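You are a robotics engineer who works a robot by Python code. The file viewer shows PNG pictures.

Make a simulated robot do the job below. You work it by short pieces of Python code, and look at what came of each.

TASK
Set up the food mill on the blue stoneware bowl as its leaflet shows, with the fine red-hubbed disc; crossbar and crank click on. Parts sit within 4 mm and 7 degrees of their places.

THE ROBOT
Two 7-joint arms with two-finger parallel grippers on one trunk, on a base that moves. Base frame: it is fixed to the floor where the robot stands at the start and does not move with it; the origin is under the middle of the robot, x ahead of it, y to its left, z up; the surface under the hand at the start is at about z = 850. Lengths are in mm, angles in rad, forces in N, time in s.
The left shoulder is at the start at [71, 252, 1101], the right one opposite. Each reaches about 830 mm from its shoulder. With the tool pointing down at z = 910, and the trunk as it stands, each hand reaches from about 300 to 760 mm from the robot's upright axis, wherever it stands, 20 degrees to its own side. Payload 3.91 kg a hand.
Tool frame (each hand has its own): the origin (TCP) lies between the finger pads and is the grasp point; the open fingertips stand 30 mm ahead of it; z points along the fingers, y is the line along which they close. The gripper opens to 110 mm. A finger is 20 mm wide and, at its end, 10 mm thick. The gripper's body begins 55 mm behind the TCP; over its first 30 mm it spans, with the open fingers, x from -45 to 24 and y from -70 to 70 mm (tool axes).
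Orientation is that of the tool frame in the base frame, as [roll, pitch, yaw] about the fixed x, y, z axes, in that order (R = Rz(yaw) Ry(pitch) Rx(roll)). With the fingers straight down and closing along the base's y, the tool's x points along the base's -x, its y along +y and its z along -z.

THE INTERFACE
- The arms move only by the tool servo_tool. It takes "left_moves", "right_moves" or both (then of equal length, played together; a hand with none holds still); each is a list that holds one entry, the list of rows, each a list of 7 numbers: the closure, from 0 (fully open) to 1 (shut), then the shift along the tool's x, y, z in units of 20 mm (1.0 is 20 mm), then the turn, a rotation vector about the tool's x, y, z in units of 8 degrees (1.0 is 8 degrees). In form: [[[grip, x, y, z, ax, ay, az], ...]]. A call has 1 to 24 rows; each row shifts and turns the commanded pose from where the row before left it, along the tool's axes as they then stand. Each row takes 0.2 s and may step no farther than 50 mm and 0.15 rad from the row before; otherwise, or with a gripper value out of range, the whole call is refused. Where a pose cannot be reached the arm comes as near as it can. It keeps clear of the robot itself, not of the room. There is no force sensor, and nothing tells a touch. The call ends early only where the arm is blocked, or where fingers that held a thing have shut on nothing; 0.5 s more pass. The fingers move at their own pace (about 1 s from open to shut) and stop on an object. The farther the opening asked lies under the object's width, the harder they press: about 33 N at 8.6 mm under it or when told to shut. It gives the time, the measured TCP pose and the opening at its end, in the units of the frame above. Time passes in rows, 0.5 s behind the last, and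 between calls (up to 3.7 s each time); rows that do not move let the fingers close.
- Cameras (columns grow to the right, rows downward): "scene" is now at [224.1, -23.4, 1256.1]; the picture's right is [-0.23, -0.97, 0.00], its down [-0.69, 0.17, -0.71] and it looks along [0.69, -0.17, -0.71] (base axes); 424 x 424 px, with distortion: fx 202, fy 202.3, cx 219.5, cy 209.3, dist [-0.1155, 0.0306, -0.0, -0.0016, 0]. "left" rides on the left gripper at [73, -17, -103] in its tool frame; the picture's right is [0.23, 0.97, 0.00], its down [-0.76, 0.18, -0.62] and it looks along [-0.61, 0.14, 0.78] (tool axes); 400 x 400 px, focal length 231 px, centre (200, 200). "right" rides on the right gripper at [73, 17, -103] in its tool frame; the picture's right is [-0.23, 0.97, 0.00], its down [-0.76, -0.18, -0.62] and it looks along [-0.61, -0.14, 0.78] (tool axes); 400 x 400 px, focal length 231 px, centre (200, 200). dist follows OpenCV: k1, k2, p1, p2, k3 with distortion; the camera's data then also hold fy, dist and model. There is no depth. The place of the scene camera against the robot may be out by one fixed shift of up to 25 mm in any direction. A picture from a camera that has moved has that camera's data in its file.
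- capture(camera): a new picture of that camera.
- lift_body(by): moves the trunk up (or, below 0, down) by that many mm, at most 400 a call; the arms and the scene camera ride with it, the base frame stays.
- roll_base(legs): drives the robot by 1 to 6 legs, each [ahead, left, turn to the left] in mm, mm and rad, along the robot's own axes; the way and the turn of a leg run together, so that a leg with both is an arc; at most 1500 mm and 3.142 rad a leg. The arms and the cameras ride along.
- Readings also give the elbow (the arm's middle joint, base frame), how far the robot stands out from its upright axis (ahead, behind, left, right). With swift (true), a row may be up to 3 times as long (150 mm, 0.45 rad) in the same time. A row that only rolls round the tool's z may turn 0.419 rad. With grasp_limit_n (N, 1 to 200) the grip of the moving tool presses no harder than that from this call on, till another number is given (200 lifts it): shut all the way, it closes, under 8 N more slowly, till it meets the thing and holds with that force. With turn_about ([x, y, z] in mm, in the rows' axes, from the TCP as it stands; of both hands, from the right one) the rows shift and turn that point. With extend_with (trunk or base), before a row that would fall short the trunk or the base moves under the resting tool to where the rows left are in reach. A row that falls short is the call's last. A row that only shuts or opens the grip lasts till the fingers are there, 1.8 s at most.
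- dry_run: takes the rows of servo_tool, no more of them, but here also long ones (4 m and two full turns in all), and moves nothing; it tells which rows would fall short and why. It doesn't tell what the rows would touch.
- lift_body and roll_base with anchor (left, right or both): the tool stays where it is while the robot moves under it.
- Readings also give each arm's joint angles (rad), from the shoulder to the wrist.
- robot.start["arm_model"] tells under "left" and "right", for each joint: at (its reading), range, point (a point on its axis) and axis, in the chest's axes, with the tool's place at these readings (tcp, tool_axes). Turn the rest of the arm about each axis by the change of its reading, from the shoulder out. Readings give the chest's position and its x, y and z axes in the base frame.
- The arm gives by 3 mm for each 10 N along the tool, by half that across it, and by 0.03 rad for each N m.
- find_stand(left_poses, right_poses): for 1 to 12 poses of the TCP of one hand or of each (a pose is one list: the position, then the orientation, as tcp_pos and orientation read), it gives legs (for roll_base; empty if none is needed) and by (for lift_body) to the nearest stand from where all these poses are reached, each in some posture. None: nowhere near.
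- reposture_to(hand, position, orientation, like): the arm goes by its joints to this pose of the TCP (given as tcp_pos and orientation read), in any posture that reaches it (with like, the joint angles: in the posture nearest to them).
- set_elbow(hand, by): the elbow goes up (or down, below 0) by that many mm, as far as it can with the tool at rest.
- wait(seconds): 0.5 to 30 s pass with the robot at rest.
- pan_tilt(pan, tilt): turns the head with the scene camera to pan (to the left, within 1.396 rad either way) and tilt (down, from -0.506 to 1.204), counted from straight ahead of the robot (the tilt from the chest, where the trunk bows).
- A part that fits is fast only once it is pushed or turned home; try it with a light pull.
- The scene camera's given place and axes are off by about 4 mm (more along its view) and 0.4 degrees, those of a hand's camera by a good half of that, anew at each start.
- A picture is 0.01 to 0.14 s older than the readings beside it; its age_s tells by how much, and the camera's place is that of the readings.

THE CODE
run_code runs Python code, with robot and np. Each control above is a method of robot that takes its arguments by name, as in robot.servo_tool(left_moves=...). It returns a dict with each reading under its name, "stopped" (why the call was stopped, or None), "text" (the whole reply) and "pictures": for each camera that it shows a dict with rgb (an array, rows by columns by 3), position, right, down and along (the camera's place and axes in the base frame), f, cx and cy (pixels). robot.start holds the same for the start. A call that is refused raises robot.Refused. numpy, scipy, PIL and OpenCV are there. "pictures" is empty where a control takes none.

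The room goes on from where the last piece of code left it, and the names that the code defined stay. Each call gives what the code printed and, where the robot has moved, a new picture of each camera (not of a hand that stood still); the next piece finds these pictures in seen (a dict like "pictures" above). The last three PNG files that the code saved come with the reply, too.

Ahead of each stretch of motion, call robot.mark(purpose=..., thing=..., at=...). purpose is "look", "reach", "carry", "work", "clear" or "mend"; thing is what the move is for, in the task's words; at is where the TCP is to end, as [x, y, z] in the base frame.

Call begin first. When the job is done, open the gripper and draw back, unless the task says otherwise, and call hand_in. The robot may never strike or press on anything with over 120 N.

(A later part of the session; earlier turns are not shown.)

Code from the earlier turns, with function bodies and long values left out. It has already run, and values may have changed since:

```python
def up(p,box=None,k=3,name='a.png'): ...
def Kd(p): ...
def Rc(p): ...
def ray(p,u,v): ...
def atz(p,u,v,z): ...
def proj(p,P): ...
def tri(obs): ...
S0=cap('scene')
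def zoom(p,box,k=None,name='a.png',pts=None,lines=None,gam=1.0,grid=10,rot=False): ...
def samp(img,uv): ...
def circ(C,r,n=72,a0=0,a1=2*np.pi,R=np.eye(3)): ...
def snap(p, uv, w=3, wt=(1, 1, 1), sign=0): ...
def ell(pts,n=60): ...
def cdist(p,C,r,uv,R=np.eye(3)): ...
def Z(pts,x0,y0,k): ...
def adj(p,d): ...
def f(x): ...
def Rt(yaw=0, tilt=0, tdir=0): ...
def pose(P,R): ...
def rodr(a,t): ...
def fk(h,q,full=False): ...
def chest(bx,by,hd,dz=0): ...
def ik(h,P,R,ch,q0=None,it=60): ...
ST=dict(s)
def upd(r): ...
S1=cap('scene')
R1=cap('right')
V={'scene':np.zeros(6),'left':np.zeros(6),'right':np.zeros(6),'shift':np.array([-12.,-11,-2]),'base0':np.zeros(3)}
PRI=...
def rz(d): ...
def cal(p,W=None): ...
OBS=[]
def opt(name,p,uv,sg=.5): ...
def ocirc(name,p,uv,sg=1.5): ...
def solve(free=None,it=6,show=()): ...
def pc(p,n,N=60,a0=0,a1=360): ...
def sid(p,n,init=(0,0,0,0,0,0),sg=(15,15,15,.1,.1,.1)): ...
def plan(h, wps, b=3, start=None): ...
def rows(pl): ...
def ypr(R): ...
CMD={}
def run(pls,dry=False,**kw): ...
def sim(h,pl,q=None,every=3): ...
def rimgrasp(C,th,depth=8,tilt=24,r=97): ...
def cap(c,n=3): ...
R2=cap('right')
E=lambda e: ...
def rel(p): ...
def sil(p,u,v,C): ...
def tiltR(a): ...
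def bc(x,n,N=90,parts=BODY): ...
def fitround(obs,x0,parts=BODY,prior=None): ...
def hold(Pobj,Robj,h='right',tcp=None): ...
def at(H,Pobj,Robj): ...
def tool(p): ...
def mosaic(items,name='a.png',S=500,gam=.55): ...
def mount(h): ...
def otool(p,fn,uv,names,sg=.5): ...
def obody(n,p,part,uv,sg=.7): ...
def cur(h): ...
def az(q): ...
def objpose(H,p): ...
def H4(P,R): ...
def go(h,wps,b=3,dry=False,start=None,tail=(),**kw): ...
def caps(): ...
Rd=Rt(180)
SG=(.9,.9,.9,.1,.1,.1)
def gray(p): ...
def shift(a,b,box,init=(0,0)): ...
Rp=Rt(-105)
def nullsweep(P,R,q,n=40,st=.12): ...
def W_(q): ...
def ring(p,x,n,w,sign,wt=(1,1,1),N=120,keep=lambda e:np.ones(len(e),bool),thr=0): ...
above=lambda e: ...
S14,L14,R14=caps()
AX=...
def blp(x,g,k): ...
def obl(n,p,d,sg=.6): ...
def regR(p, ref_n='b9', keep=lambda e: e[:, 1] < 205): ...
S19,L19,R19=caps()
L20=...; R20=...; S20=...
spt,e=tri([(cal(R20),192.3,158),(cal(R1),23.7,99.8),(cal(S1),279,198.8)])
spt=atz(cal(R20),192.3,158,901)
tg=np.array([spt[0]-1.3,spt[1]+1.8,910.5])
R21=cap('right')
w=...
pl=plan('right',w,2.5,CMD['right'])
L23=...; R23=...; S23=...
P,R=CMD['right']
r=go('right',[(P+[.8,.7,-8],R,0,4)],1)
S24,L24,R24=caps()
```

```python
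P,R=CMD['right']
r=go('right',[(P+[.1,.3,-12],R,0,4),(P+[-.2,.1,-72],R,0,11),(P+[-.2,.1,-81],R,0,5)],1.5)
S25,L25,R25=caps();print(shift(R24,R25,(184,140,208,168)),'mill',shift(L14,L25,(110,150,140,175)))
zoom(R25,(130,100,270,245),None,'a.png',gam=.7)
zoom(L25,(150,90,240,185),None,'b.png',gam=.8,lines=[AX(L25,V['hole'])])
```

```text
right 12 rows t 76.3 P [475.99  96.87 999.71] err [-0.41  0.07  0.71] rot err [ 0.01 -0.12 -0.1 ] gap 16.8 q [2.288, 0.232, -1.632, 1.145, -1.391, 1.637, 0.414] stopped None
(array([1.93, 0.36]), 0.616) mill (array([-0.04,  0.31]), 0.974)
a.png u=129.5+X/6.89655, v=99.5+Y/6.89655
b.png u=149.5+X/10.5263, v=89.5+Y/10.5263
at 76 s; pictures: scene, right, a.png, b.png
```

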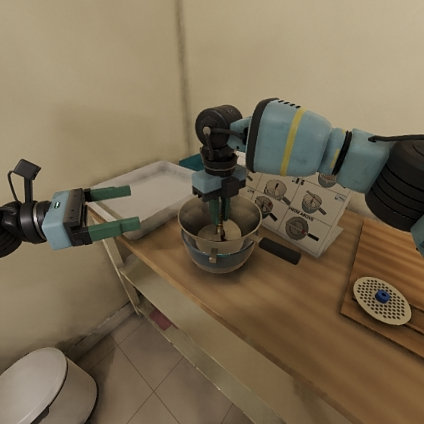

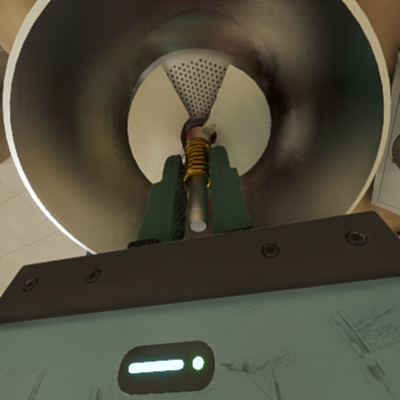

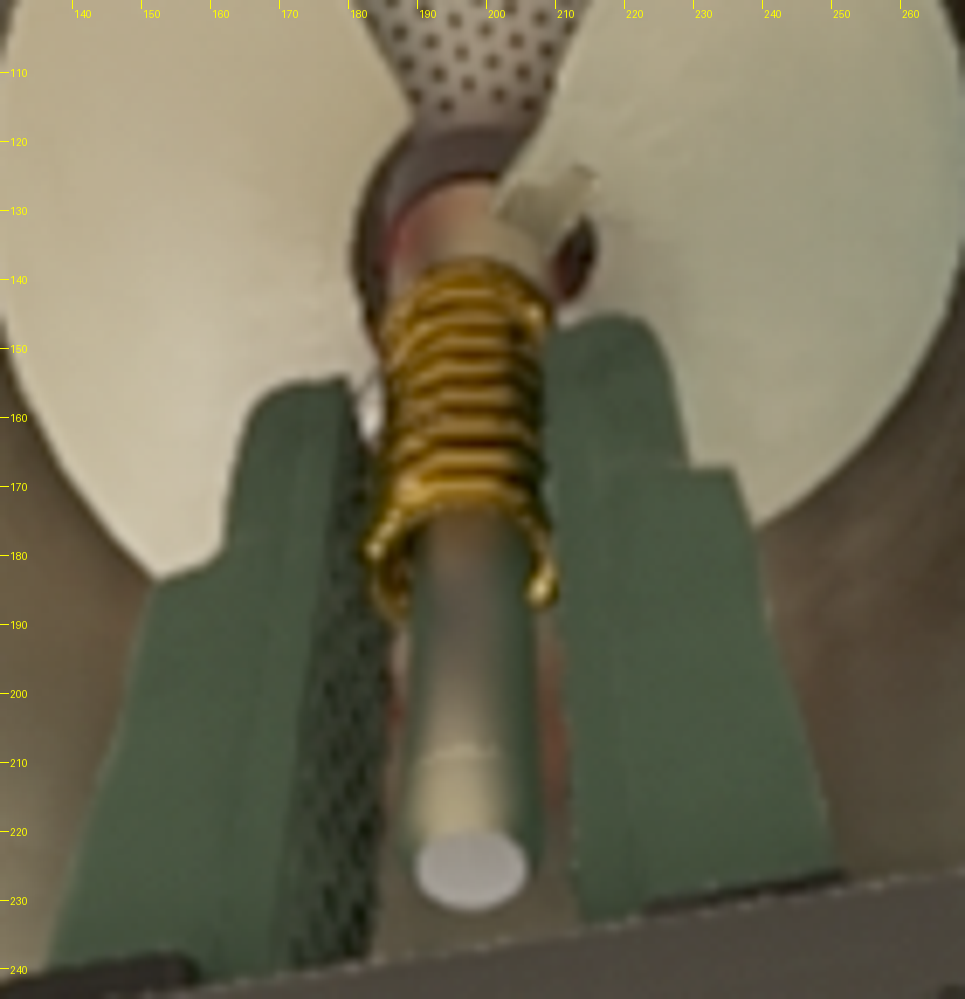

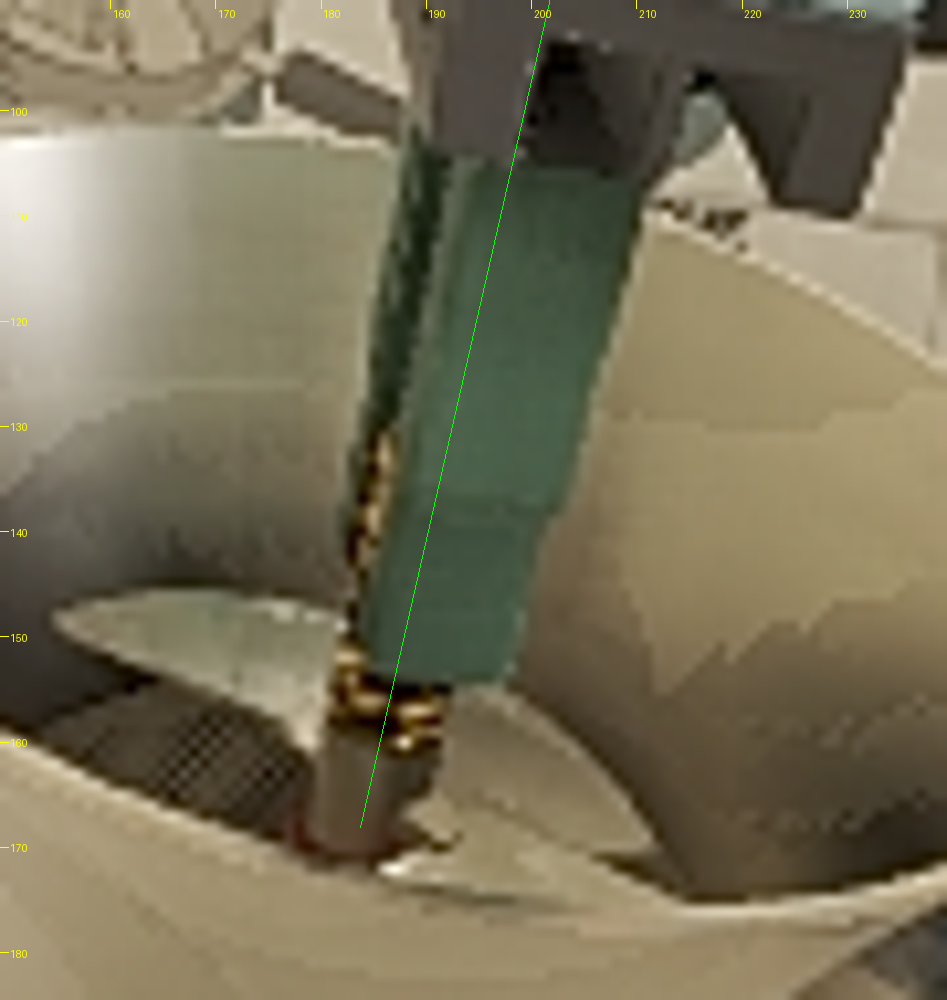

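```python
robot.mark(purpose='clear',thing='spring',at=[476,97,1075])
P,R=CMD['right'];r=run({'right':[(P,R,0),(P,R,42)]},grasp_limit_n=200)
S26,L26,R26=caps()
print('hole',tri([(cal(S1),290.7,182.6),(cal(S0),330.5,148.7),(cal(R2),11.5,52)]))
print('near',tri([(cal(S1),303.7,197.3),(cal(S0),347.5,163),(cal(R20),349.7,77)]))
print('far',tri([(cal(S1),280.3,171),(cal(L14),304,105)]))
mosaic([(R20,(235,0,395,100)),(R21,(250,0,400,100)),(R2,(0,0,60,130),dict(grid=20)),(L26,(160,95,220,180))],gam=.8)
```

```text
right 1 rows t 76.8 P [475.93  96.69 998.84] err [-0.47 -0.11 -0.16] rot err [-0.12 -0.16 -0.22] gap 41.6 q [2.286, 0.234, -1.632, 1.147, -1.391, 1.635, 0.415] stopped None
hole (array([ 802.68, -634.19,  877.01]), [array([-0.11, -0.04]), array([0.06, 0.18]), array([-0.4 ,  0.22])])
near (array([ 699.44, -634.73,  877.04]), [array([ 0.38, -0.08]), array([ 0.14, -0.09]), array([-2.88, -0.68])])
far (array([ 905.18, -638.43,  873.51]), [array([0.08, 0.34]), array([-0.02, -0.37])])
/tmp/t.bmp u=234.5+X/3.125, v=-0.5+Y/3.125
/tmp/t.bmp u=249.5+X/3.33333, v=-0.5+Y/3.33333
/tmp/t.bmp u=-0.5+X/8.33333, v=-0.5+Y/8.33333
/tmp/t.bmp u=159.5+X/8.33333, v=94.5+Y/8.33333
at 77 s; pictures: scene, right
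```

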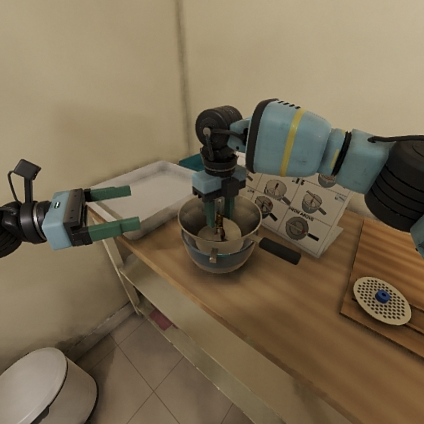

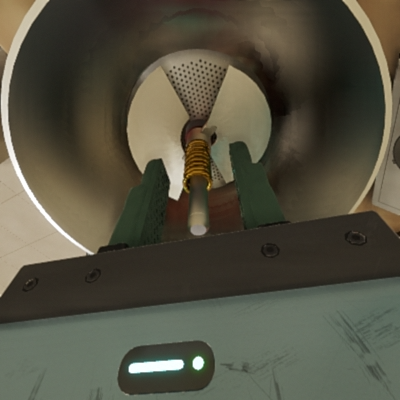

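```python
mosaic([(R20,(235,0,395,100)),(R21,(250,0,400,100)),(R2,(0,0,110,110),dict(grid=20)),(L26,(150,100,230,180))],'b.png',gam=.8)
c=cal(R20)
print([atz(c,u,v,877) for u,v in[(332,80.5),(367.5,73.3),(341,0),(382,0)]])
print('crank',tri([(c,268,50),(cal(R21),295,50),(cal(S1),286.8,194.5),(cal(S0),331.5,160)]))
print('knob',tri([(cal(S1),279.8,179.7),(cal(S0),322,145.5),(cal(L14),316.7,110.5),(cal(R2),20,71)]))
print([atz(c,u,v,877) for u,v in[(250,45),(286.5,38),(248,0),(286,0)]])
```

```text
/tmp/t.bmp u=234.5+X/3.125, v=-0.5+Y/3.125
/tmp/t.bmp u=249.5+X/3.33333, v=-0.5+Y/3.33333
/tmp/t.bmp u=-0.5+X/4.54545, v=-0.5+Y/4.54545
/tmp/t.bmp u=149.5+X/6.25, v=99.5+Y/6.25
[array([ 698.98, -625.45,  877.  ]), array([ 698.26, -647.77,  877.  ]), array([ 741.05, -625.29,  877.  ]), array([ 735.88, -647.71,  877.  ])]
crank (array([ 725.91, -582.46,  878.05]), [array([-2.57,  1.57]), array([-2.29, -3.77]), array([ 0.61, -0.22]), array([0.23, 0.14])])
knob (array([ 797.13, -583.25,  900.25]), [array([ 0.53, -0.68]), array([ 0.68, -0.3 ]), array([-0.13, -0.62]), array([ 6.59, -1.24])])
[array([ 731.38, -573.56,  877.  ]), array([ 729.95, -595.54,  877.  ]), array([ 752.79, -574.41,  877.  ]), array([ 747.99, -595.2 ,  877.  ])]
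at 77 s; pictures: b.png
```

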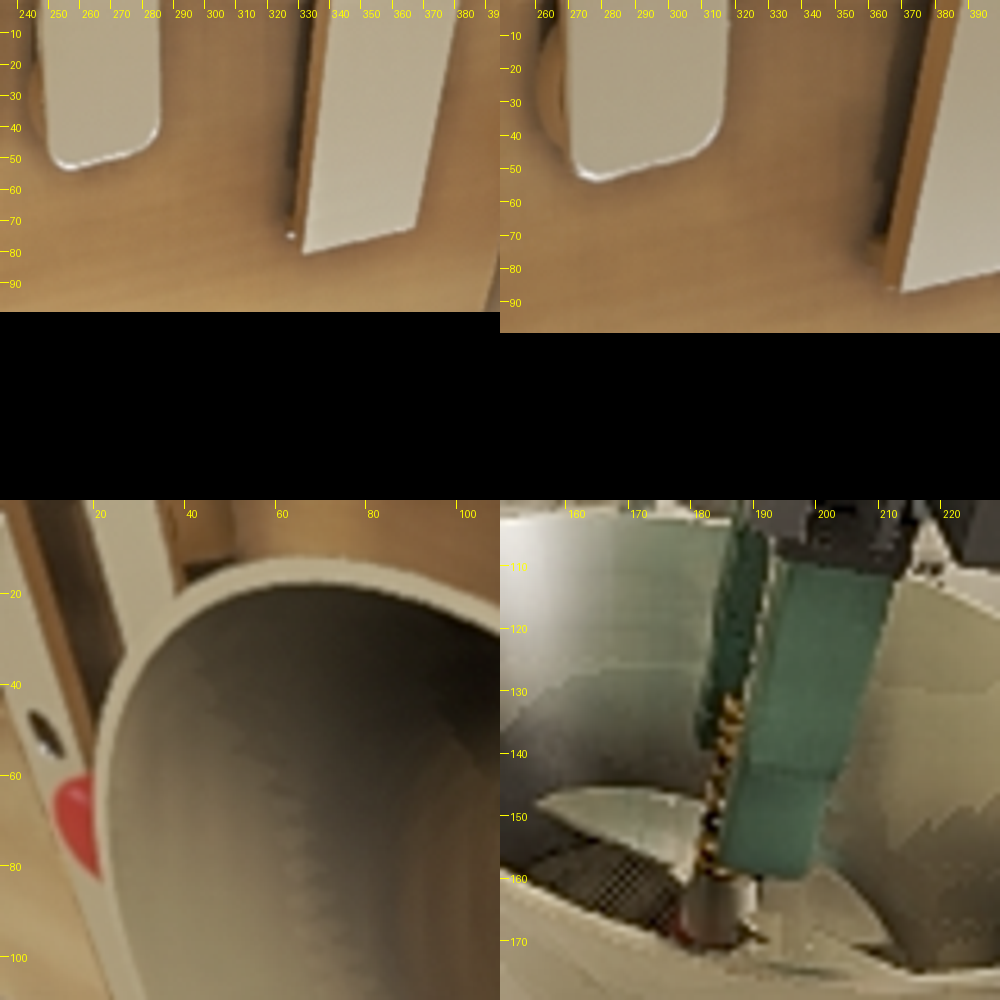

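```python
robot.mark(purpose='reach',thing='crossbar',at=[803,-636,895])
P,R=CMD['right']
w=[(P+[0,0,80],R,42,30),((640,-350,1000),Rt(-150),38,49),((790,-612,985),Rd,36,49),((802,-634.5,955),Rd,36,22)]
pl=plan('right',w,2.5,CMD['right']);print(len(pl));sim('right',pl)
r=go('right',w,2.5,dry=True)
if 'every row' in r['text']:
    r=go('right',w,2.5)
    S27,L27,R27=caps()
    zoom(R27,(90,0,290,240),None,'a.png',gam=.8,pts=proj(cal(R27),[803,-636,877]))
    zoom(L27,(150,90,240,185),None,'b.png',gam=.8,lines=[AX(L27,V['hole'])])
    zoom(L27,(290,80,370,145),None,'c.png',gam=.8)
```

```text
24
0 [476.  97. 999.] [ 2.29  0.24 -1.63  1.14 -1.39  1.64  0.41] 0.0 elbow [ 492. -210. 1163.]
3 [ 477.   95. 1050.] [ 2.36  0.21 -1.6   1.08 -1.35  1.72  0.38] 0.0 elbow [ 484. -209. 1188.]
6 [ 511.    3. 1062.] [ 2.4   0.52 -1.59  1.44 -1.32  1.74  0.6 ] 0.0 elbow [ 534. -300. 1194.]
9 [ 561. -133. 1038.] [ 2.42  0.95 -1.62  1.79 -1.34  1.74  0.76] 0.0 elbow [ 560. -436. 1170.]
12 [ 610. -269. 1014.] [ 2.44  1.34 -1.65  1.92 -1.41  1.79  0.74] 0.0 elbow [ 532. -559. 1134.]
15 [ 670. -402.  997.] [ 2.45  1.62 -1.65  1.8  -1.52  1.85  0.58] 0.0 elbow [ 484. -633. 1102.]
18 [ 742. -529.  990.] [ 2.45  1.69 -1.63  1.4  -1.66  1.86  0.35] 0.0 elbow [ 470. -648. 1096.]
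21 [ 796. -624.  968.] [ 2.42  1.58 -1.66  0.89 -1.73  1.76  0.1 ] 0.0 elbow [ 492. -624. 1106.]
23 [ 802. -634.  955.] [ 2.4   1.57 -1.69  0.81 -1.7   1.71  0.05] 0.0 elbow [ 496. -619. 1107.]
23 rows: every row is in reach
right 23 rows t 81.9 P [ 801.31 -635.23  954.19] err [-0.69 -0.73 -0.81] rot err [ 0.11  0.2  -0.16] gap 35.6 q [2.316, 1.571, -1.609, 0.82, -1.7, 1.712, 0.049] stopped None
a.png u=89.5+X/4.16667, v=-0.5+Y/4.16667
b.png u=149.5+X/10.5263, v=89.5+Y/10.5263
c.png u=289.5+X/12.5, v=79.5+Y/12.5
at 82 s; pictures: scene, right, a.png, b.png, c.png
```

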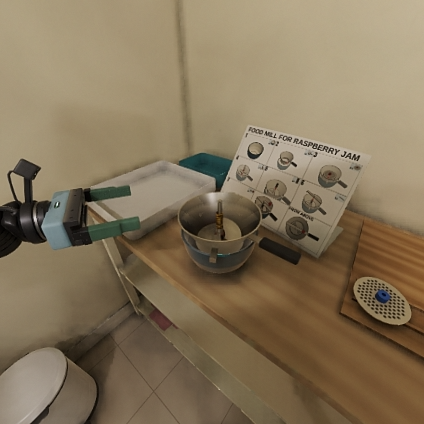

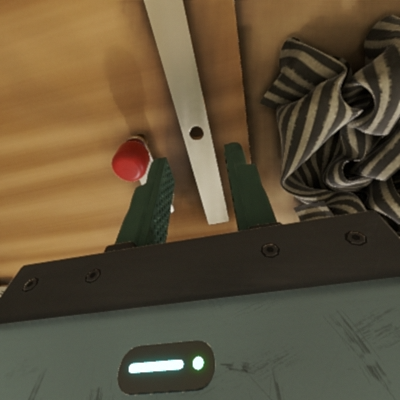

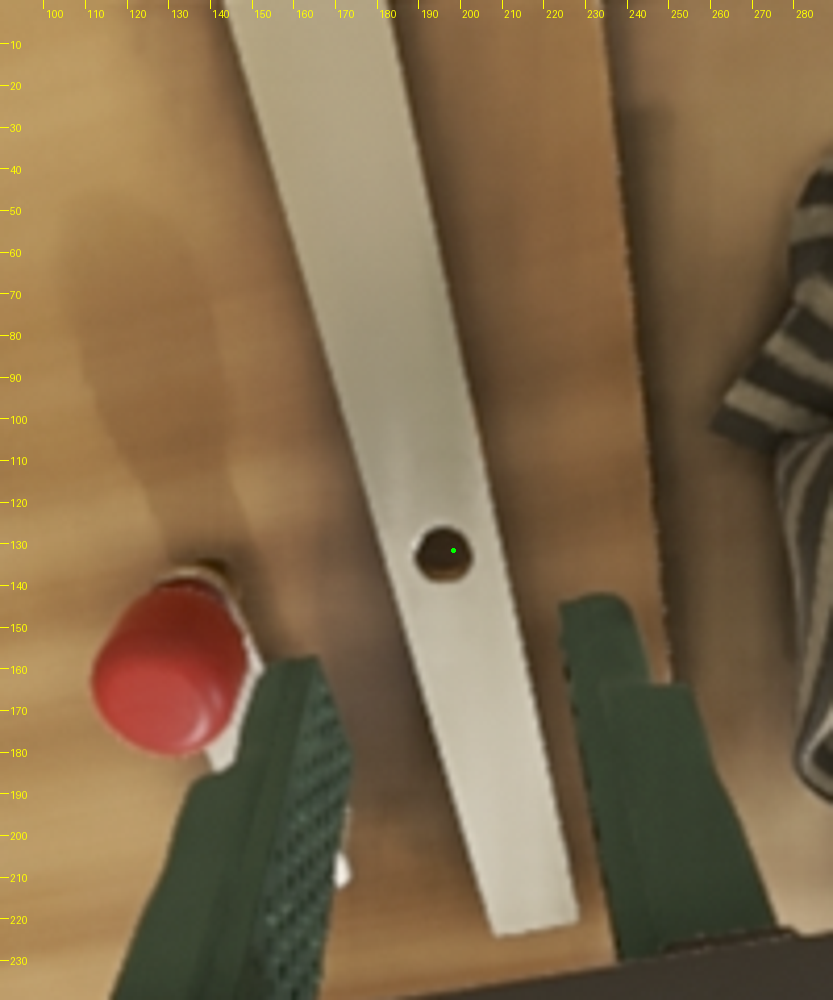

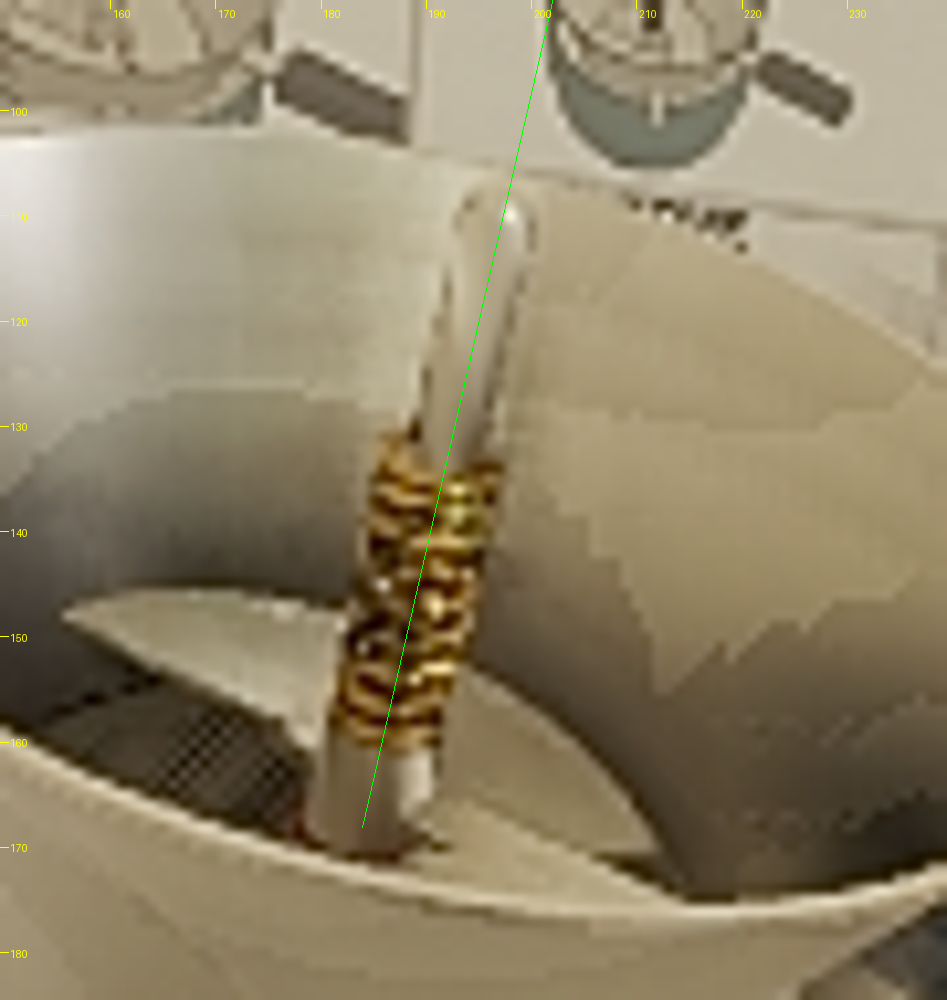

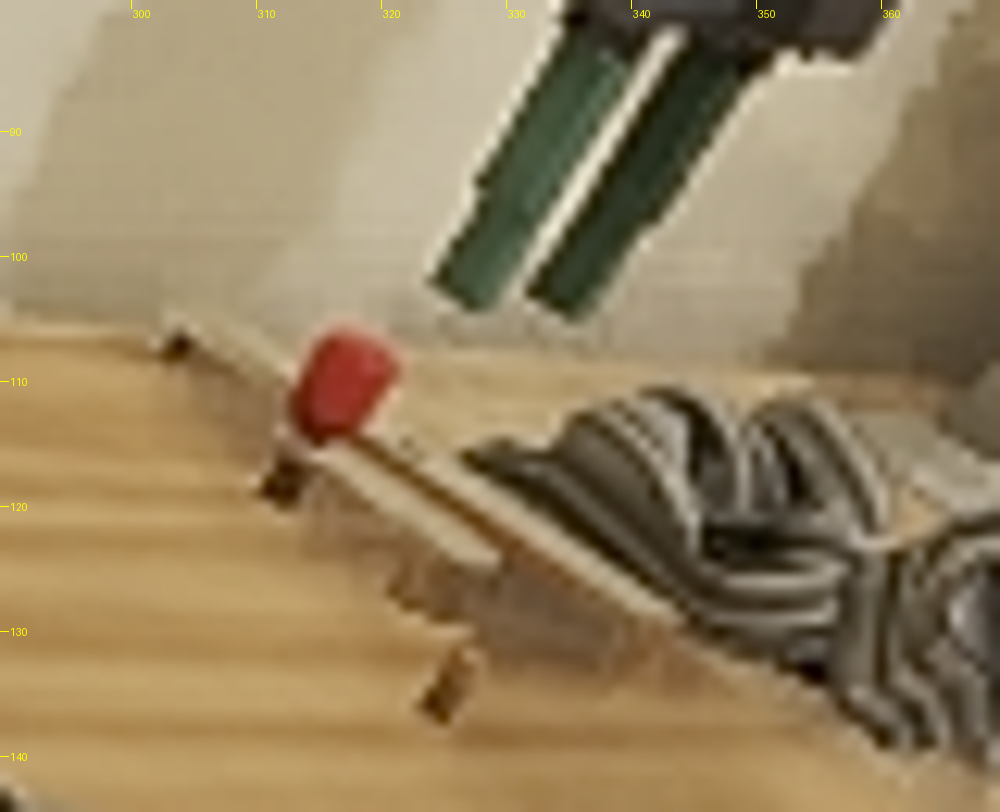

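```python
c=cal(R27)
print('hole',tri([(c,196,132.5),(cal(S1),290.7,182.6),(cal(S0),330.5,148.7),(cal(R2),9.8,51.3)]))
print('corner',tri([(c,208.3,224.7),(cal(R20),331.5,80.5),(cal(R21),370,87.3)]),tri([(c,228.7,220),(cal(R20),367.5,72.5)]))
for z in (875,877,879):
    h=atz(c,196,132.5,z);a,b,a2,b2=[atz(c,u,v,z) for u,v in[(208.3,224.7),(228.7,220),(143,0),(182.7,0)]]
    print(h,'d',np.linalg.norm(atz(c,189,132.5,z)-atz(c,203,132.5,z)),'w',np.linalg.norm(a-b),'half',np.linalg.norm((a+b)/2-h),az(a2-a),az(b2-b))
print('knob side',atz(c,149,158,895),atz(c,143,170,912))
```

```text
hole (array([ 802.37, -634.2 ,  877.52]), [array([0.43, 0.52]), array([-0.05, -0.12]), array([0.16, 0.1 ]), array([0.82, 0.74])])
corner (array([ 699.16, -622.95,  879.35]), [array([0.37, 0.25]), array([-1.86,  1.43]), array([ 1.77, -2.24])]) (array([ 700.04, -645.74,  878.8 ]), [array([0.65, 0.6 ]), array([-1.19, -0.85])])
[ 801.86 -633.68  875.  ] d 11.497717883573525 w 23.236039239993826 half 105.50049474744367 -0.1120779880701693 -0.10502835802918065
[ 802.66 -633.9   877.  ] d 11.371676951009995 w 22.98131981788349 half 104.34397126352012 -0.11207798807019773 -0.1050283580291754
[ 803.46 -634.12  879.  ] d 11.24563601844644 w 22.726600395773175 half 103.18744777959635 -0.11207798807019234 -0.1050283580291701
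knob side [ 797.95 -594.89  895.  ] [ 797.73 -593.23  912.  ]
at 82 s; pictures: none, as the robot has not moved
```

```python
tg=np.array([803,-634,897.])
r=go('right',[(tg+[0,0,20],Rd,34,14),(tg,Rd,34,10)],1.5,tail=(0,))
S28,L28,R28=caps()
zoom(R28,(70,20,290,250),None,'a.png',gam=.8,pts=proj(cal(R28),[803,-634,878]))
```

```text
right 8 rows t 84.1 P [ 802.87 -636.61  896.24] err [-0.13 -2.61 -0.76] rot err [-0.09  0.21 -0.06] gap 21.5 q [2.164, 1.573, -1.705, 0.812, -1.531, 1.531, 0.045] stopped None
a.png u=69.5+X/4.34783, v=19.5+Y/4.34783
at 84 s; pictures: scene, right, a.png
```

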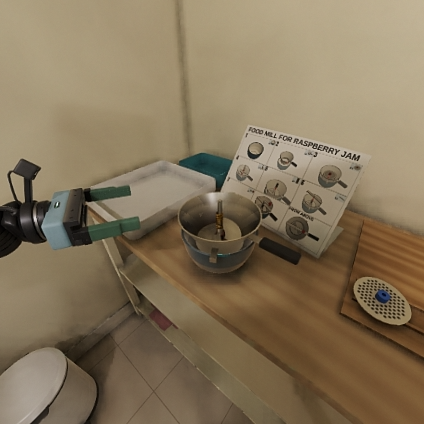

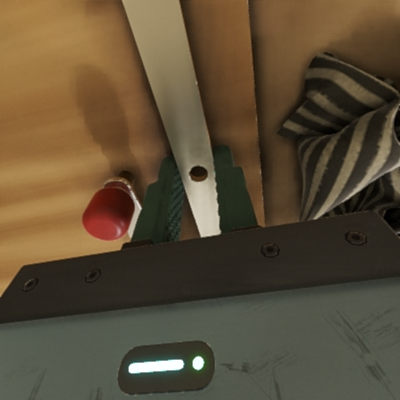

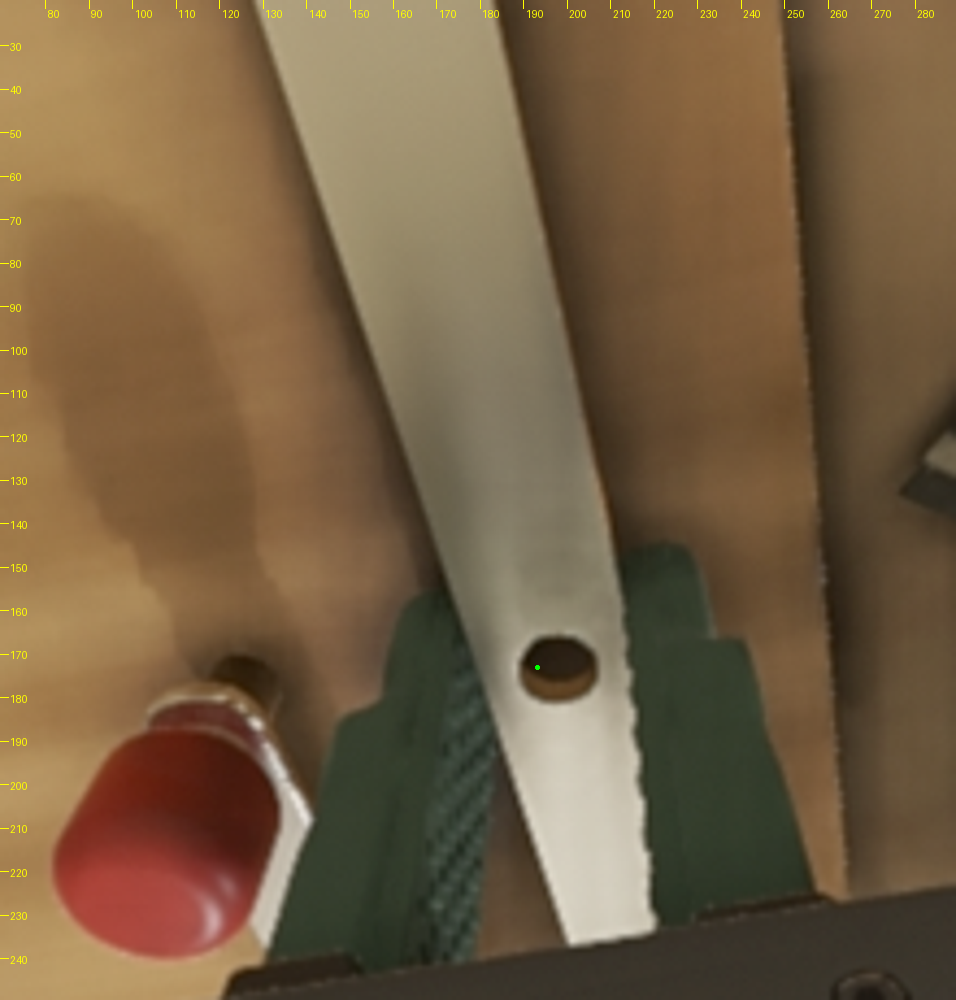

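```python
Cb=V['b9'][:2]
hk=[az(atz(cal(p),u,v,952.5)[:2]-Cb) for p,u,v in[(S14,212.3,257.6),(L19,115.3,160),(L19,244,193.3)]];print(hk,az(atz(cal(S27),298.5,257,972)[:2]-Cb))
yb=float(np.mean([hk[0]+150,hk[1]-90,hk[2]+150]));print(yb)
Rx=Rt(-90+yb)
robot.mark(purpose='carry',thing='crossbar',at=[475.6,96.3,1019])
P,R=CMD['right']
w=[(P+[0,0,72],R,0,30),((630,-350,1005),Rt(-145),0,49),((510,-40,1090),Rt(-102),0,49),((476.6,96.5,1090),Rx,0,42),((476.6,96.5,1066),Rx,0,16)]
pl=plan('right',w,2,CMD['right']);print(len(pl),np.array([p[0] for p in pl]).round()[-10:])
r=go('right',w,2,dry=True)
if 'every row' in r['text'] and abs(yb)<4:
    r=go('right',w,2)
    S29,L29,R29=caps()
    zoom(R29,(50,0,350,250),None,'a.png',gam=.8,lines=[AX(R29,V['hole'])],grid=20)
    zoom(L29,(100,50,290,185),None,'b.png',gam=.9,lines=[AX(L29,V['hole'])])
    zoom(S29,(170,155,310,275),None,'c.png',gam=.6,lines=[AX(S29,V['hole']),proj(cal(S29),[[*(Cb+rz(yb)[:2,:2]@[0,-d]),968] for d in(90,205)])])
```

```text
[np.float64(-150.15699672660062), np.float64(89.2914951108555), np.float64(-150.64508887854052)] -89.57186785087013
-0.5035301647618837
25 [[ 558. -165. 1056.]
 [ 542. -122. 1067.]
 [ 525.  -80. 1079.]
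 [ 511.  -38. 1087.]
 [ 500.    1. 1090.]
 [ 490.   40. 1090.]
 [ 482.   76. 1089.]
 [ 477.   94. 1080.]
 [ 477.   96. 1070.]
 [ 477.   96. 1066.]]
24 rows: every row is in reach
right 24 rows t 89.4 P [ 475.48   96.67 1065.85] err [-1.12  0.17 -0.15] rot err [ 0.   -0.14  0.03] gap 21.8 q [2.368, 0.197, -1.56, 1.052, -1.365, 1.763, 0.122] stopped None
a.png u=49.5+X/3.33333, v=-0.5+Y/3.33333
b.png u=99.5+X/5.26316, v=49.5+Y/5.26316
c.png u=169.5+X/7.14286, v=154.5+Y/7.14286
at 89 s; pictures: scene, right, a.png, b.png, c.png
```

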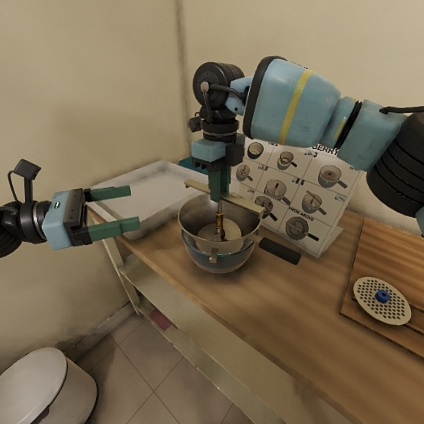

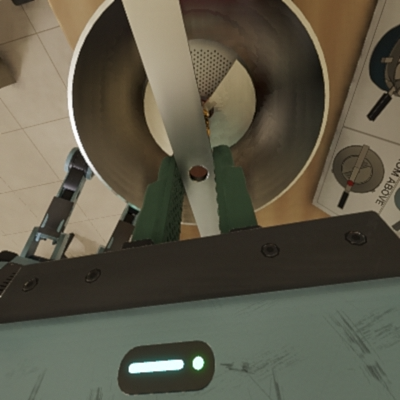

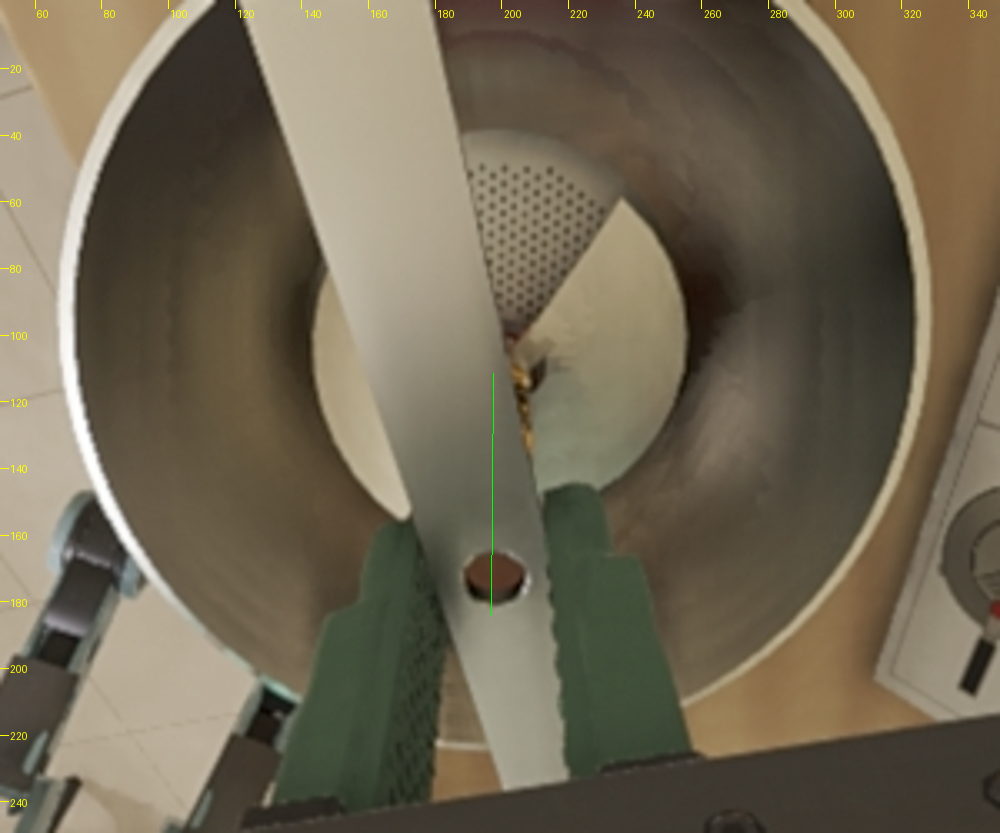

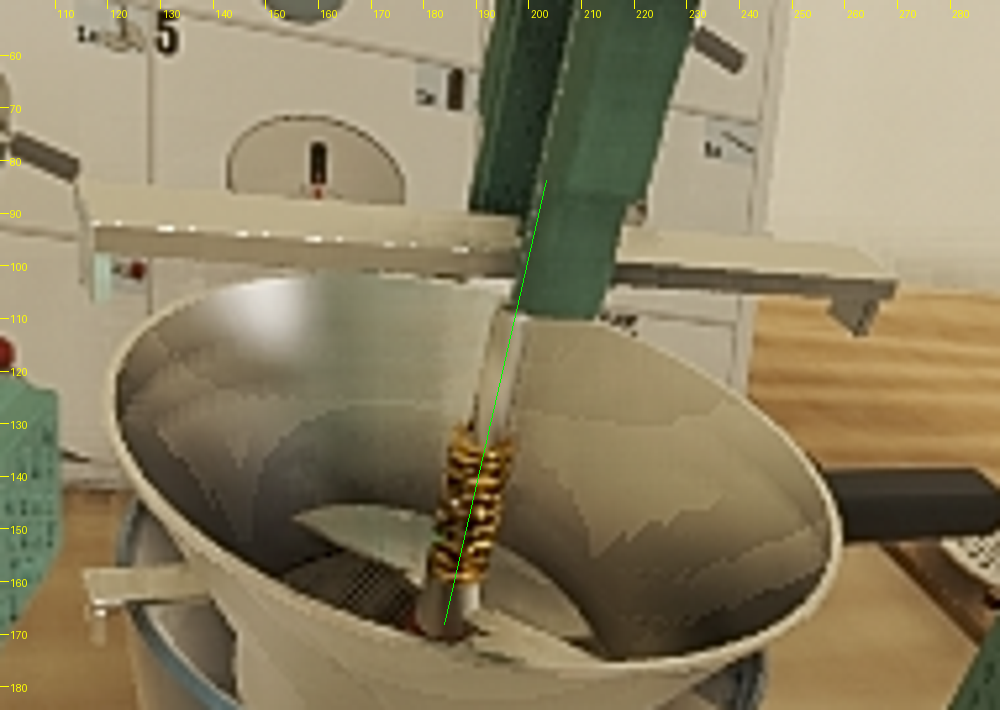

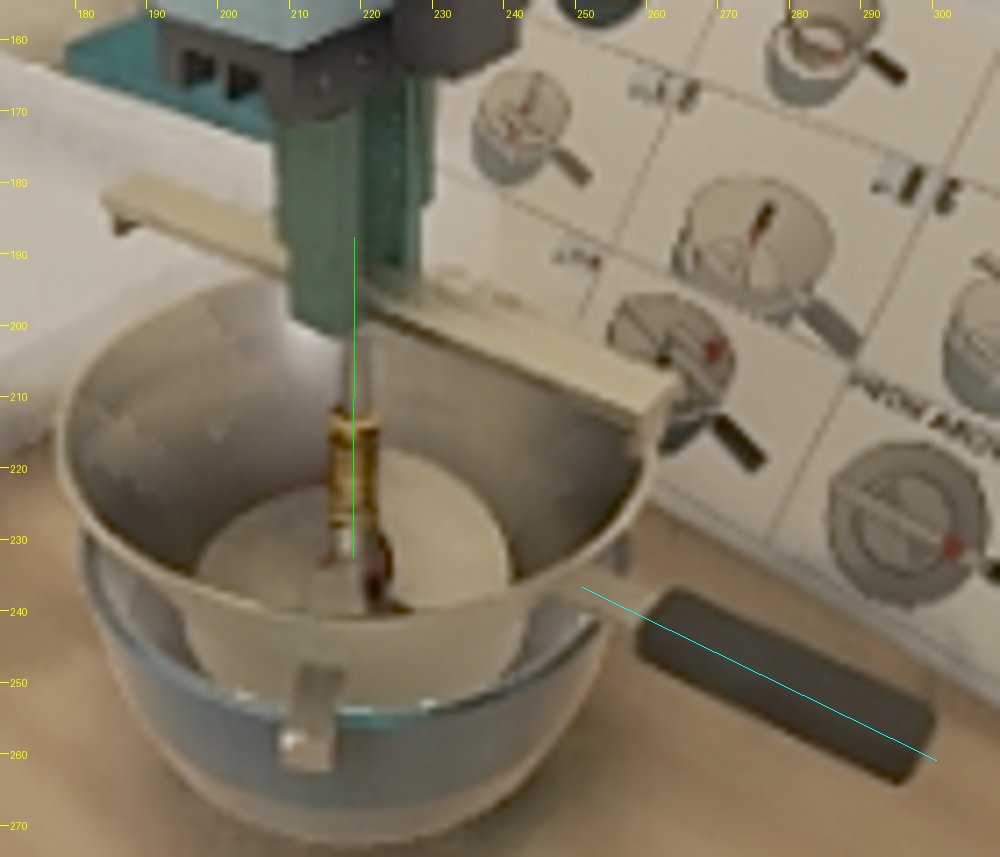

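```python
mosaic([(L29,(105,78,135,110),dict(gam=1.5)),(L29,(250,88,280,120),dict(gam=1.3)),(R26,(180,208,216,244)),(R29,(180,155,216,191))],'a.png',gam=.9)
d=regR(R29);Pt,Rt_=tool(R29);zt=Pt[2]+d[2]-18.3
print(Pt+d,'hole',atz(cal(R29),198.2,173,zt-d[2])+d)
a,b=atz(cal(L29),117,92.3,zt),atz(cal(L29),269.8,103,zt);print(a,b,(a+b)/2)
def atx(p,u,v,x):
    r_=ray(p,u,v);o=p['position'];return o+r_*(x-o[0])/r_[0]
a,b=atx(cal(L29),117,92.3,465.6),atx(cal(L29),269.8,103,463.8);print(a,b,(a+b)/2)
d26=regR(R26);print('tip',atz(cal(R26),198.3,228,1028.5-d26[2])+d26,atx(cal(L27),196.6,109,476))
```

```text
/tmp/t.bmp u=104.5+X/16.6667, v=77.5+Y/16.6667
/tmp/t.bmp u=249.5+X/16.6667, v=87.5+Y/16.6667
/tmp/t.bmp u=179.5+X/13.8889, v=207.5+Y/13.8889
/tmp/t.bmp u=179.5+X/13.8889, v=154.5+Y/13.8889
reg [-0.97 -0.86  0.99] 88 0.26
[ 474.5    95.81 1066.85] hole [ 474.94   95.26 1048.55]
[ 460.28  199.68 1048.55] [ 460.83   -6.21 1048.55] [ 460.55   96.74 1048.55]
[ 465.6   198.78 1046.41] [ 463.8    -9.16 1047.35] [ 464.7    94.81 1046.88]
reg [-0.59 -0.28 -0.4 ] 53 0.16
tip [ 476.24   96.72 1028.5 ] [ 476.     97.44 1027.96]
at 89 s; pictures: a.png
```

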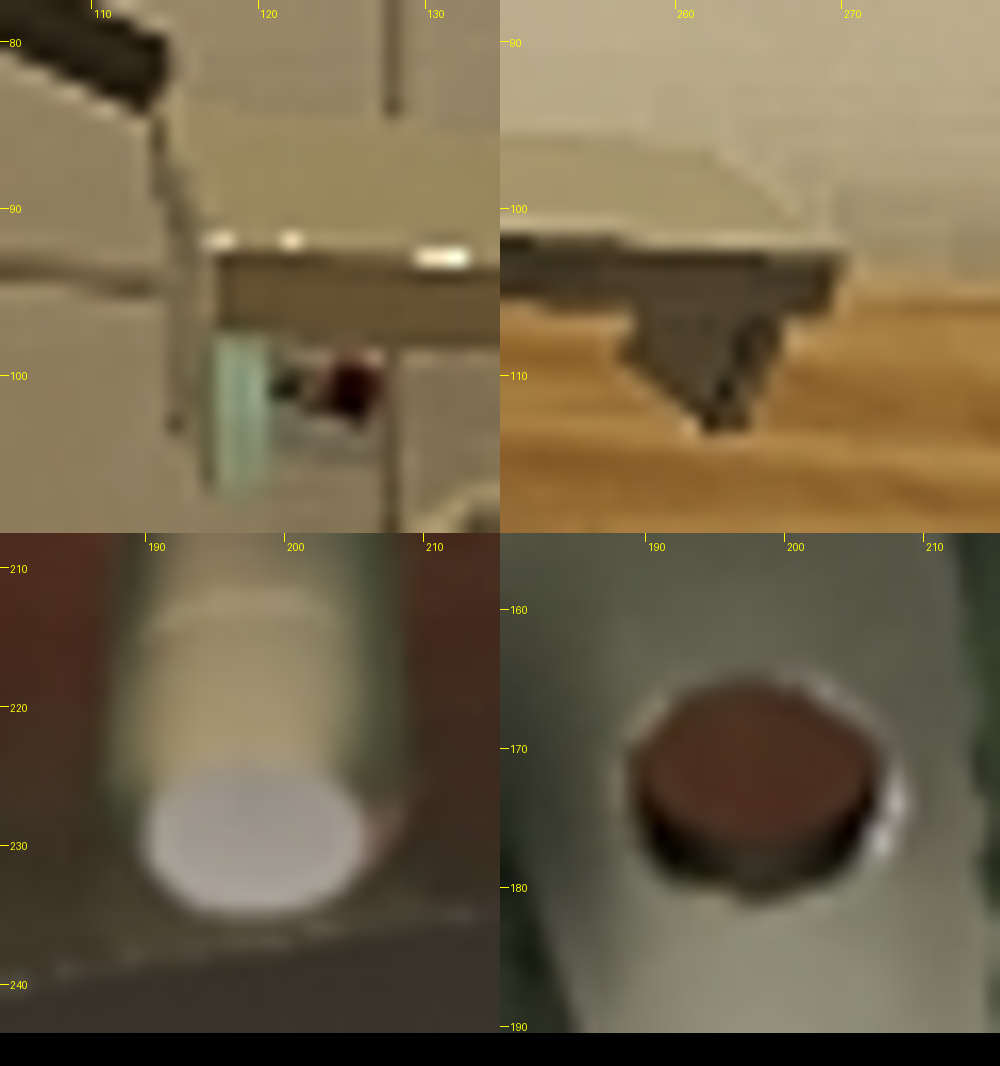

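```python
for n in ('R26','R29'): sid(globals()[n],n,sg=SG)
V['b10']=V['b9'].copy();PRI['b10']=PRI['b8'];x_=V['b9']
for p in(R26,R29): obody('b10',p,'rimi',ring(p,x_,'rimi',5,1,N=110,keep=lambda e:(e[:,1]<205)&~((e[:,0]>112)&(e[:,0]<190)&(e[:,1]<60)),thr=4),1)
obody('b10',L29,'rimi',ring(L29,x_,'rimi',2.5,1,N=70,keep=lambda e:e[:,1]>118,thr=3),1)
obody('b10',S27,'rimi',ring(S27,x_,'rimi',1.5,1,N=50,keep=lambda e:e[:,1]>208,thr=2),1)
V['top']=np.array([476,96.7,1028.5]);opt('top',R26,(197.8,229.3));opt('top',L27,(196.7,109));opt('top',S27,(219.3,201),.7)
V['bar']=np.array([475,95.3,1047.5,0,0,89.5,103.7,11.4])
def brp(x,a,b): return x[:3]+tiltR(x[3:5])@rz(x[5])@np.array([a*x[6],b*x[7],0])
def obar(n,p,a,b,uv,sg=.5): OBS.append((p,lambda c,W:(proj(c,brp(W[n],a,b))[0]-uv)/sg,{n}))
def obarl(n,p,b,uv,sg=.6):
    def f(c,W):
        q=proj(c,[brp(W[n],-.5,b),brp(W[n],.8,b)]);t=q[1]-q[0];t/=np.linalg.norm(t);return (np.array(uv)-q[0])@[t[1],-t[0]]/sg
    OBS.append((p,f,{n}))
PRI['bar']=(V['bar'].copy(),np.array([9,9,9,1,1,2,1,.3]))
obar('bar',R29,0,0,(198,173));obar('bar',L29,1,1,(117.2,92.3));obar('bar',L29,-1,1,(270.3,102.6));obar('bar',L29,1,-1,(114,84.5),1);obar('bar',L29,-1,-1,(262.5,96.3),1)
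obar('bar',S29,1,1,(183.5,182.2),.8);obar('bar',S29,-1,1,(259.5,212.8),.8)
obarl('bar',R29,1,[(121.5,0),(147,77.5),(172.7,152)]);obarl('bar',R29,-1,[(179,0),(187.3,39),(210.3,145)])
solve(it=4,show=['R26','R29','b9','b10','top','bar','bowl'])
for o in OBS[-12:]: print(o[1](cal(o[0]),V),end=' ')
```

```text
cost 193.3 step 0.03
R26 [-0.14 -0.03 -0.54 -0.    0.01 -0.  ] +- [0.5  0.46 0.47 0.09 0.09 0.1 ]
R29 [-0.48 -0.54  0.84 -0.03  0.02 -0.  ] +- [0.52 0.49 0.48 0.09 0.09 0.1 ]
b9 [475.14  95.7  994.95  -0.02   0.01] +- [0.46 0.38 0.49 0.09 0.09]
b10 [475.44  95.83 994.91  -0.01   0.01] +- [0.46 0.39 0.48 0.09 0.09]
top [ 475.9    96.21 1028.2 ] +- [0.57 0.6  0.64]
bar [ 474.98   94.6  1047.26   -0.3     0.28   89.69  104.1    11.29] +- [0.51 0.46 0.55 0.22 0.92 0.21 0.47 0.12]
bowl [474.84  96.08 949.77  89.93] +- [0.34 0.33 0.45 0.22]
[-0.1  -0.34] [ 1.68 -0.2 ] [ 0.16 -1.44] [0.11 0.28] [0.11 0.4 ] [0.23 0.52] [-0.41 -0.62] [-0.86 -0.2 ] [-0.06 -0.32] [-1.05 -0.6 ] [-0.1   0.64 -0.52] [-0.28  0.07  0.3 ]
at 89 s; pictures: none, as the robot has not moved
```

```python
P,R=CMD['right']
r=go('right',[(P+[.8,1.4,-10],R,0,4)],1)
S30,L30,R30=caps()
kb=lambda e:(e[:,1]<205)&~((e[:,0]>112)&(e[:,0]<190)&(e[:,1]<60))
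d29=regR(R29,'b10',kb);bar_t=tool(R29)[1].T@(V['bar'][:3]-tool(R29)[0]-d29)
d=regR(R30,'b10',kb);hb=tool(R30)[0]+d+tool(R30)[1]@bar_t;print('bar hole',hb,'tip',V['top'])
xb_=V['bar'].copy();xb_[:3]=hb
mosaic([(L30,(105,85,135,115),dict(gam=1.5,pts=proj(cal(L30),brp(xb_,1,1)))),(L30,(248,95,278,125),dict(gam=1.3,pts=proj(cal(L30),brp(xb_,-1,1)))),(L30,(178,90,218,130)),(R30,(180,155,216,191),dict(lines=[pc(R30,[*(V['top']-d),4])]))],'a.png',gam=.9)
```

```text
right 4 rows t 90.4 P [ 476.15   98.62 1055.93] err [-1.25  0.72 -0.07] rot err [-0.04 -0.05 -0.02] gap 21.8 q [2.349, 0.199, -1.567, 1.056, -1.375, 1.745, 0.12] stopped None
reg [-0.01 -0.    0.05] 89 0.23
reg [ 1.25 -1.12 -0.37] 82 0.18
bar hole [ 476.88   95.42 1036.91] tip [ 475.9    96.21 1028.2 ]
/tmp/t.bmp u=104.5+X/16.6667, v=84.5+Y/16.6667
/tmp/t.bmp u=247.5+X/16.6667, v=94.5+Y/16.6667
/tmp/t.bmp u=177.5+X/12.5, v=89.5+Y/12.5
/tmp/t.bmp u=179.5+X/13.8889, v=154.5+Y/13.8889
at 90 s; pictures: scene, right, a.png
```

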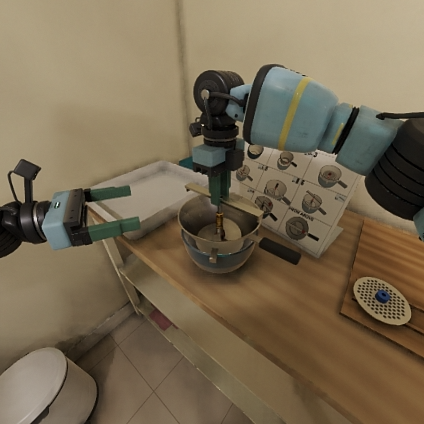

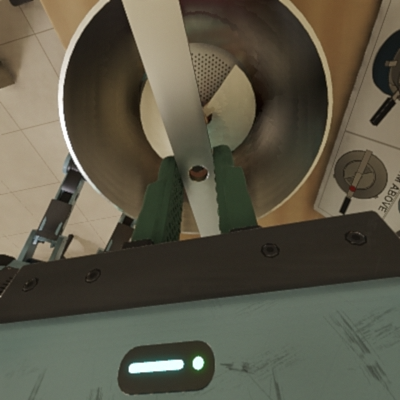

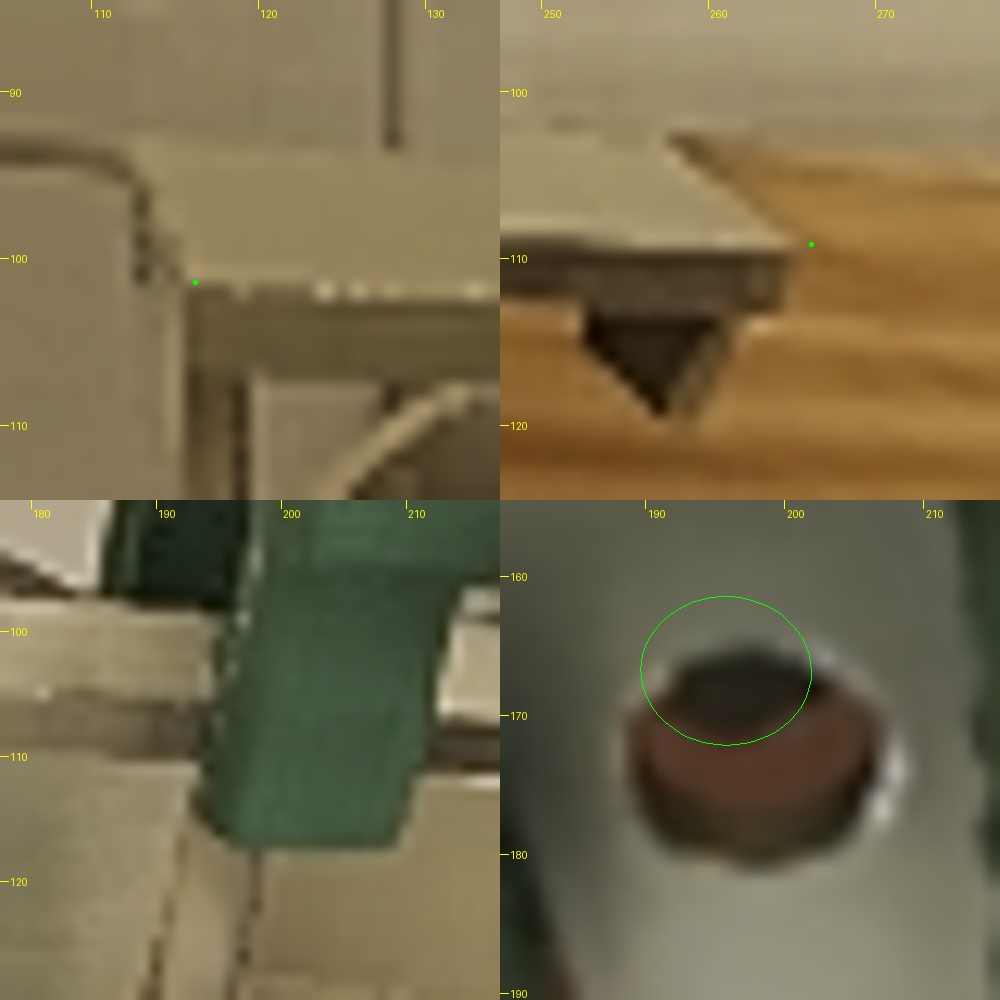

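```python
P,R=CMD['right']
r=go('right',[(P+[-.3,.4,-2],R,0,2),(P+[-.4,.4,-11],R,0,3),(P+[-.5,.2,-22],R,0,5)],1)
S31,L31,R31=caps()
d=regR(R31,'b10',kb);hb=tool(R31)[0]+d+tool(R31)[1]@bar_t;print('bar hole',hb,'mill',shift(L29,L31,(110,150,140,175)))
zoom(L31,(100,70,290,200),None,'b.png',gam=.9,lines=[AX(L31,V['hole'])])
zoom(R31,(150,120,250,220),None,'a.png',gam=.8)
```

```text
right 8 rows t 92.3 P [ 476.27   97.05 1034.03] err [-0.63 -1.05  0.03] rot err [-0.12 -0.08  0.03] gap 21.8 q [2.316, 0.211, -1.578, 1.093, -1.393, 1.71, 0.138] stopped None
reg [ 0.42  0.82 -0.74] 72 0.14
bar hole [ 476.18   95.77 1014.65] mill (array([-0.1 , -0.02]), 0.992)
b.png u=99.5+X/5.26316, v=69.5+Y/5.26316
a.png u=149.5+X/10, v=119.5+Y/10
at 92 s; pictures: scene, right, b.png, a.png
```

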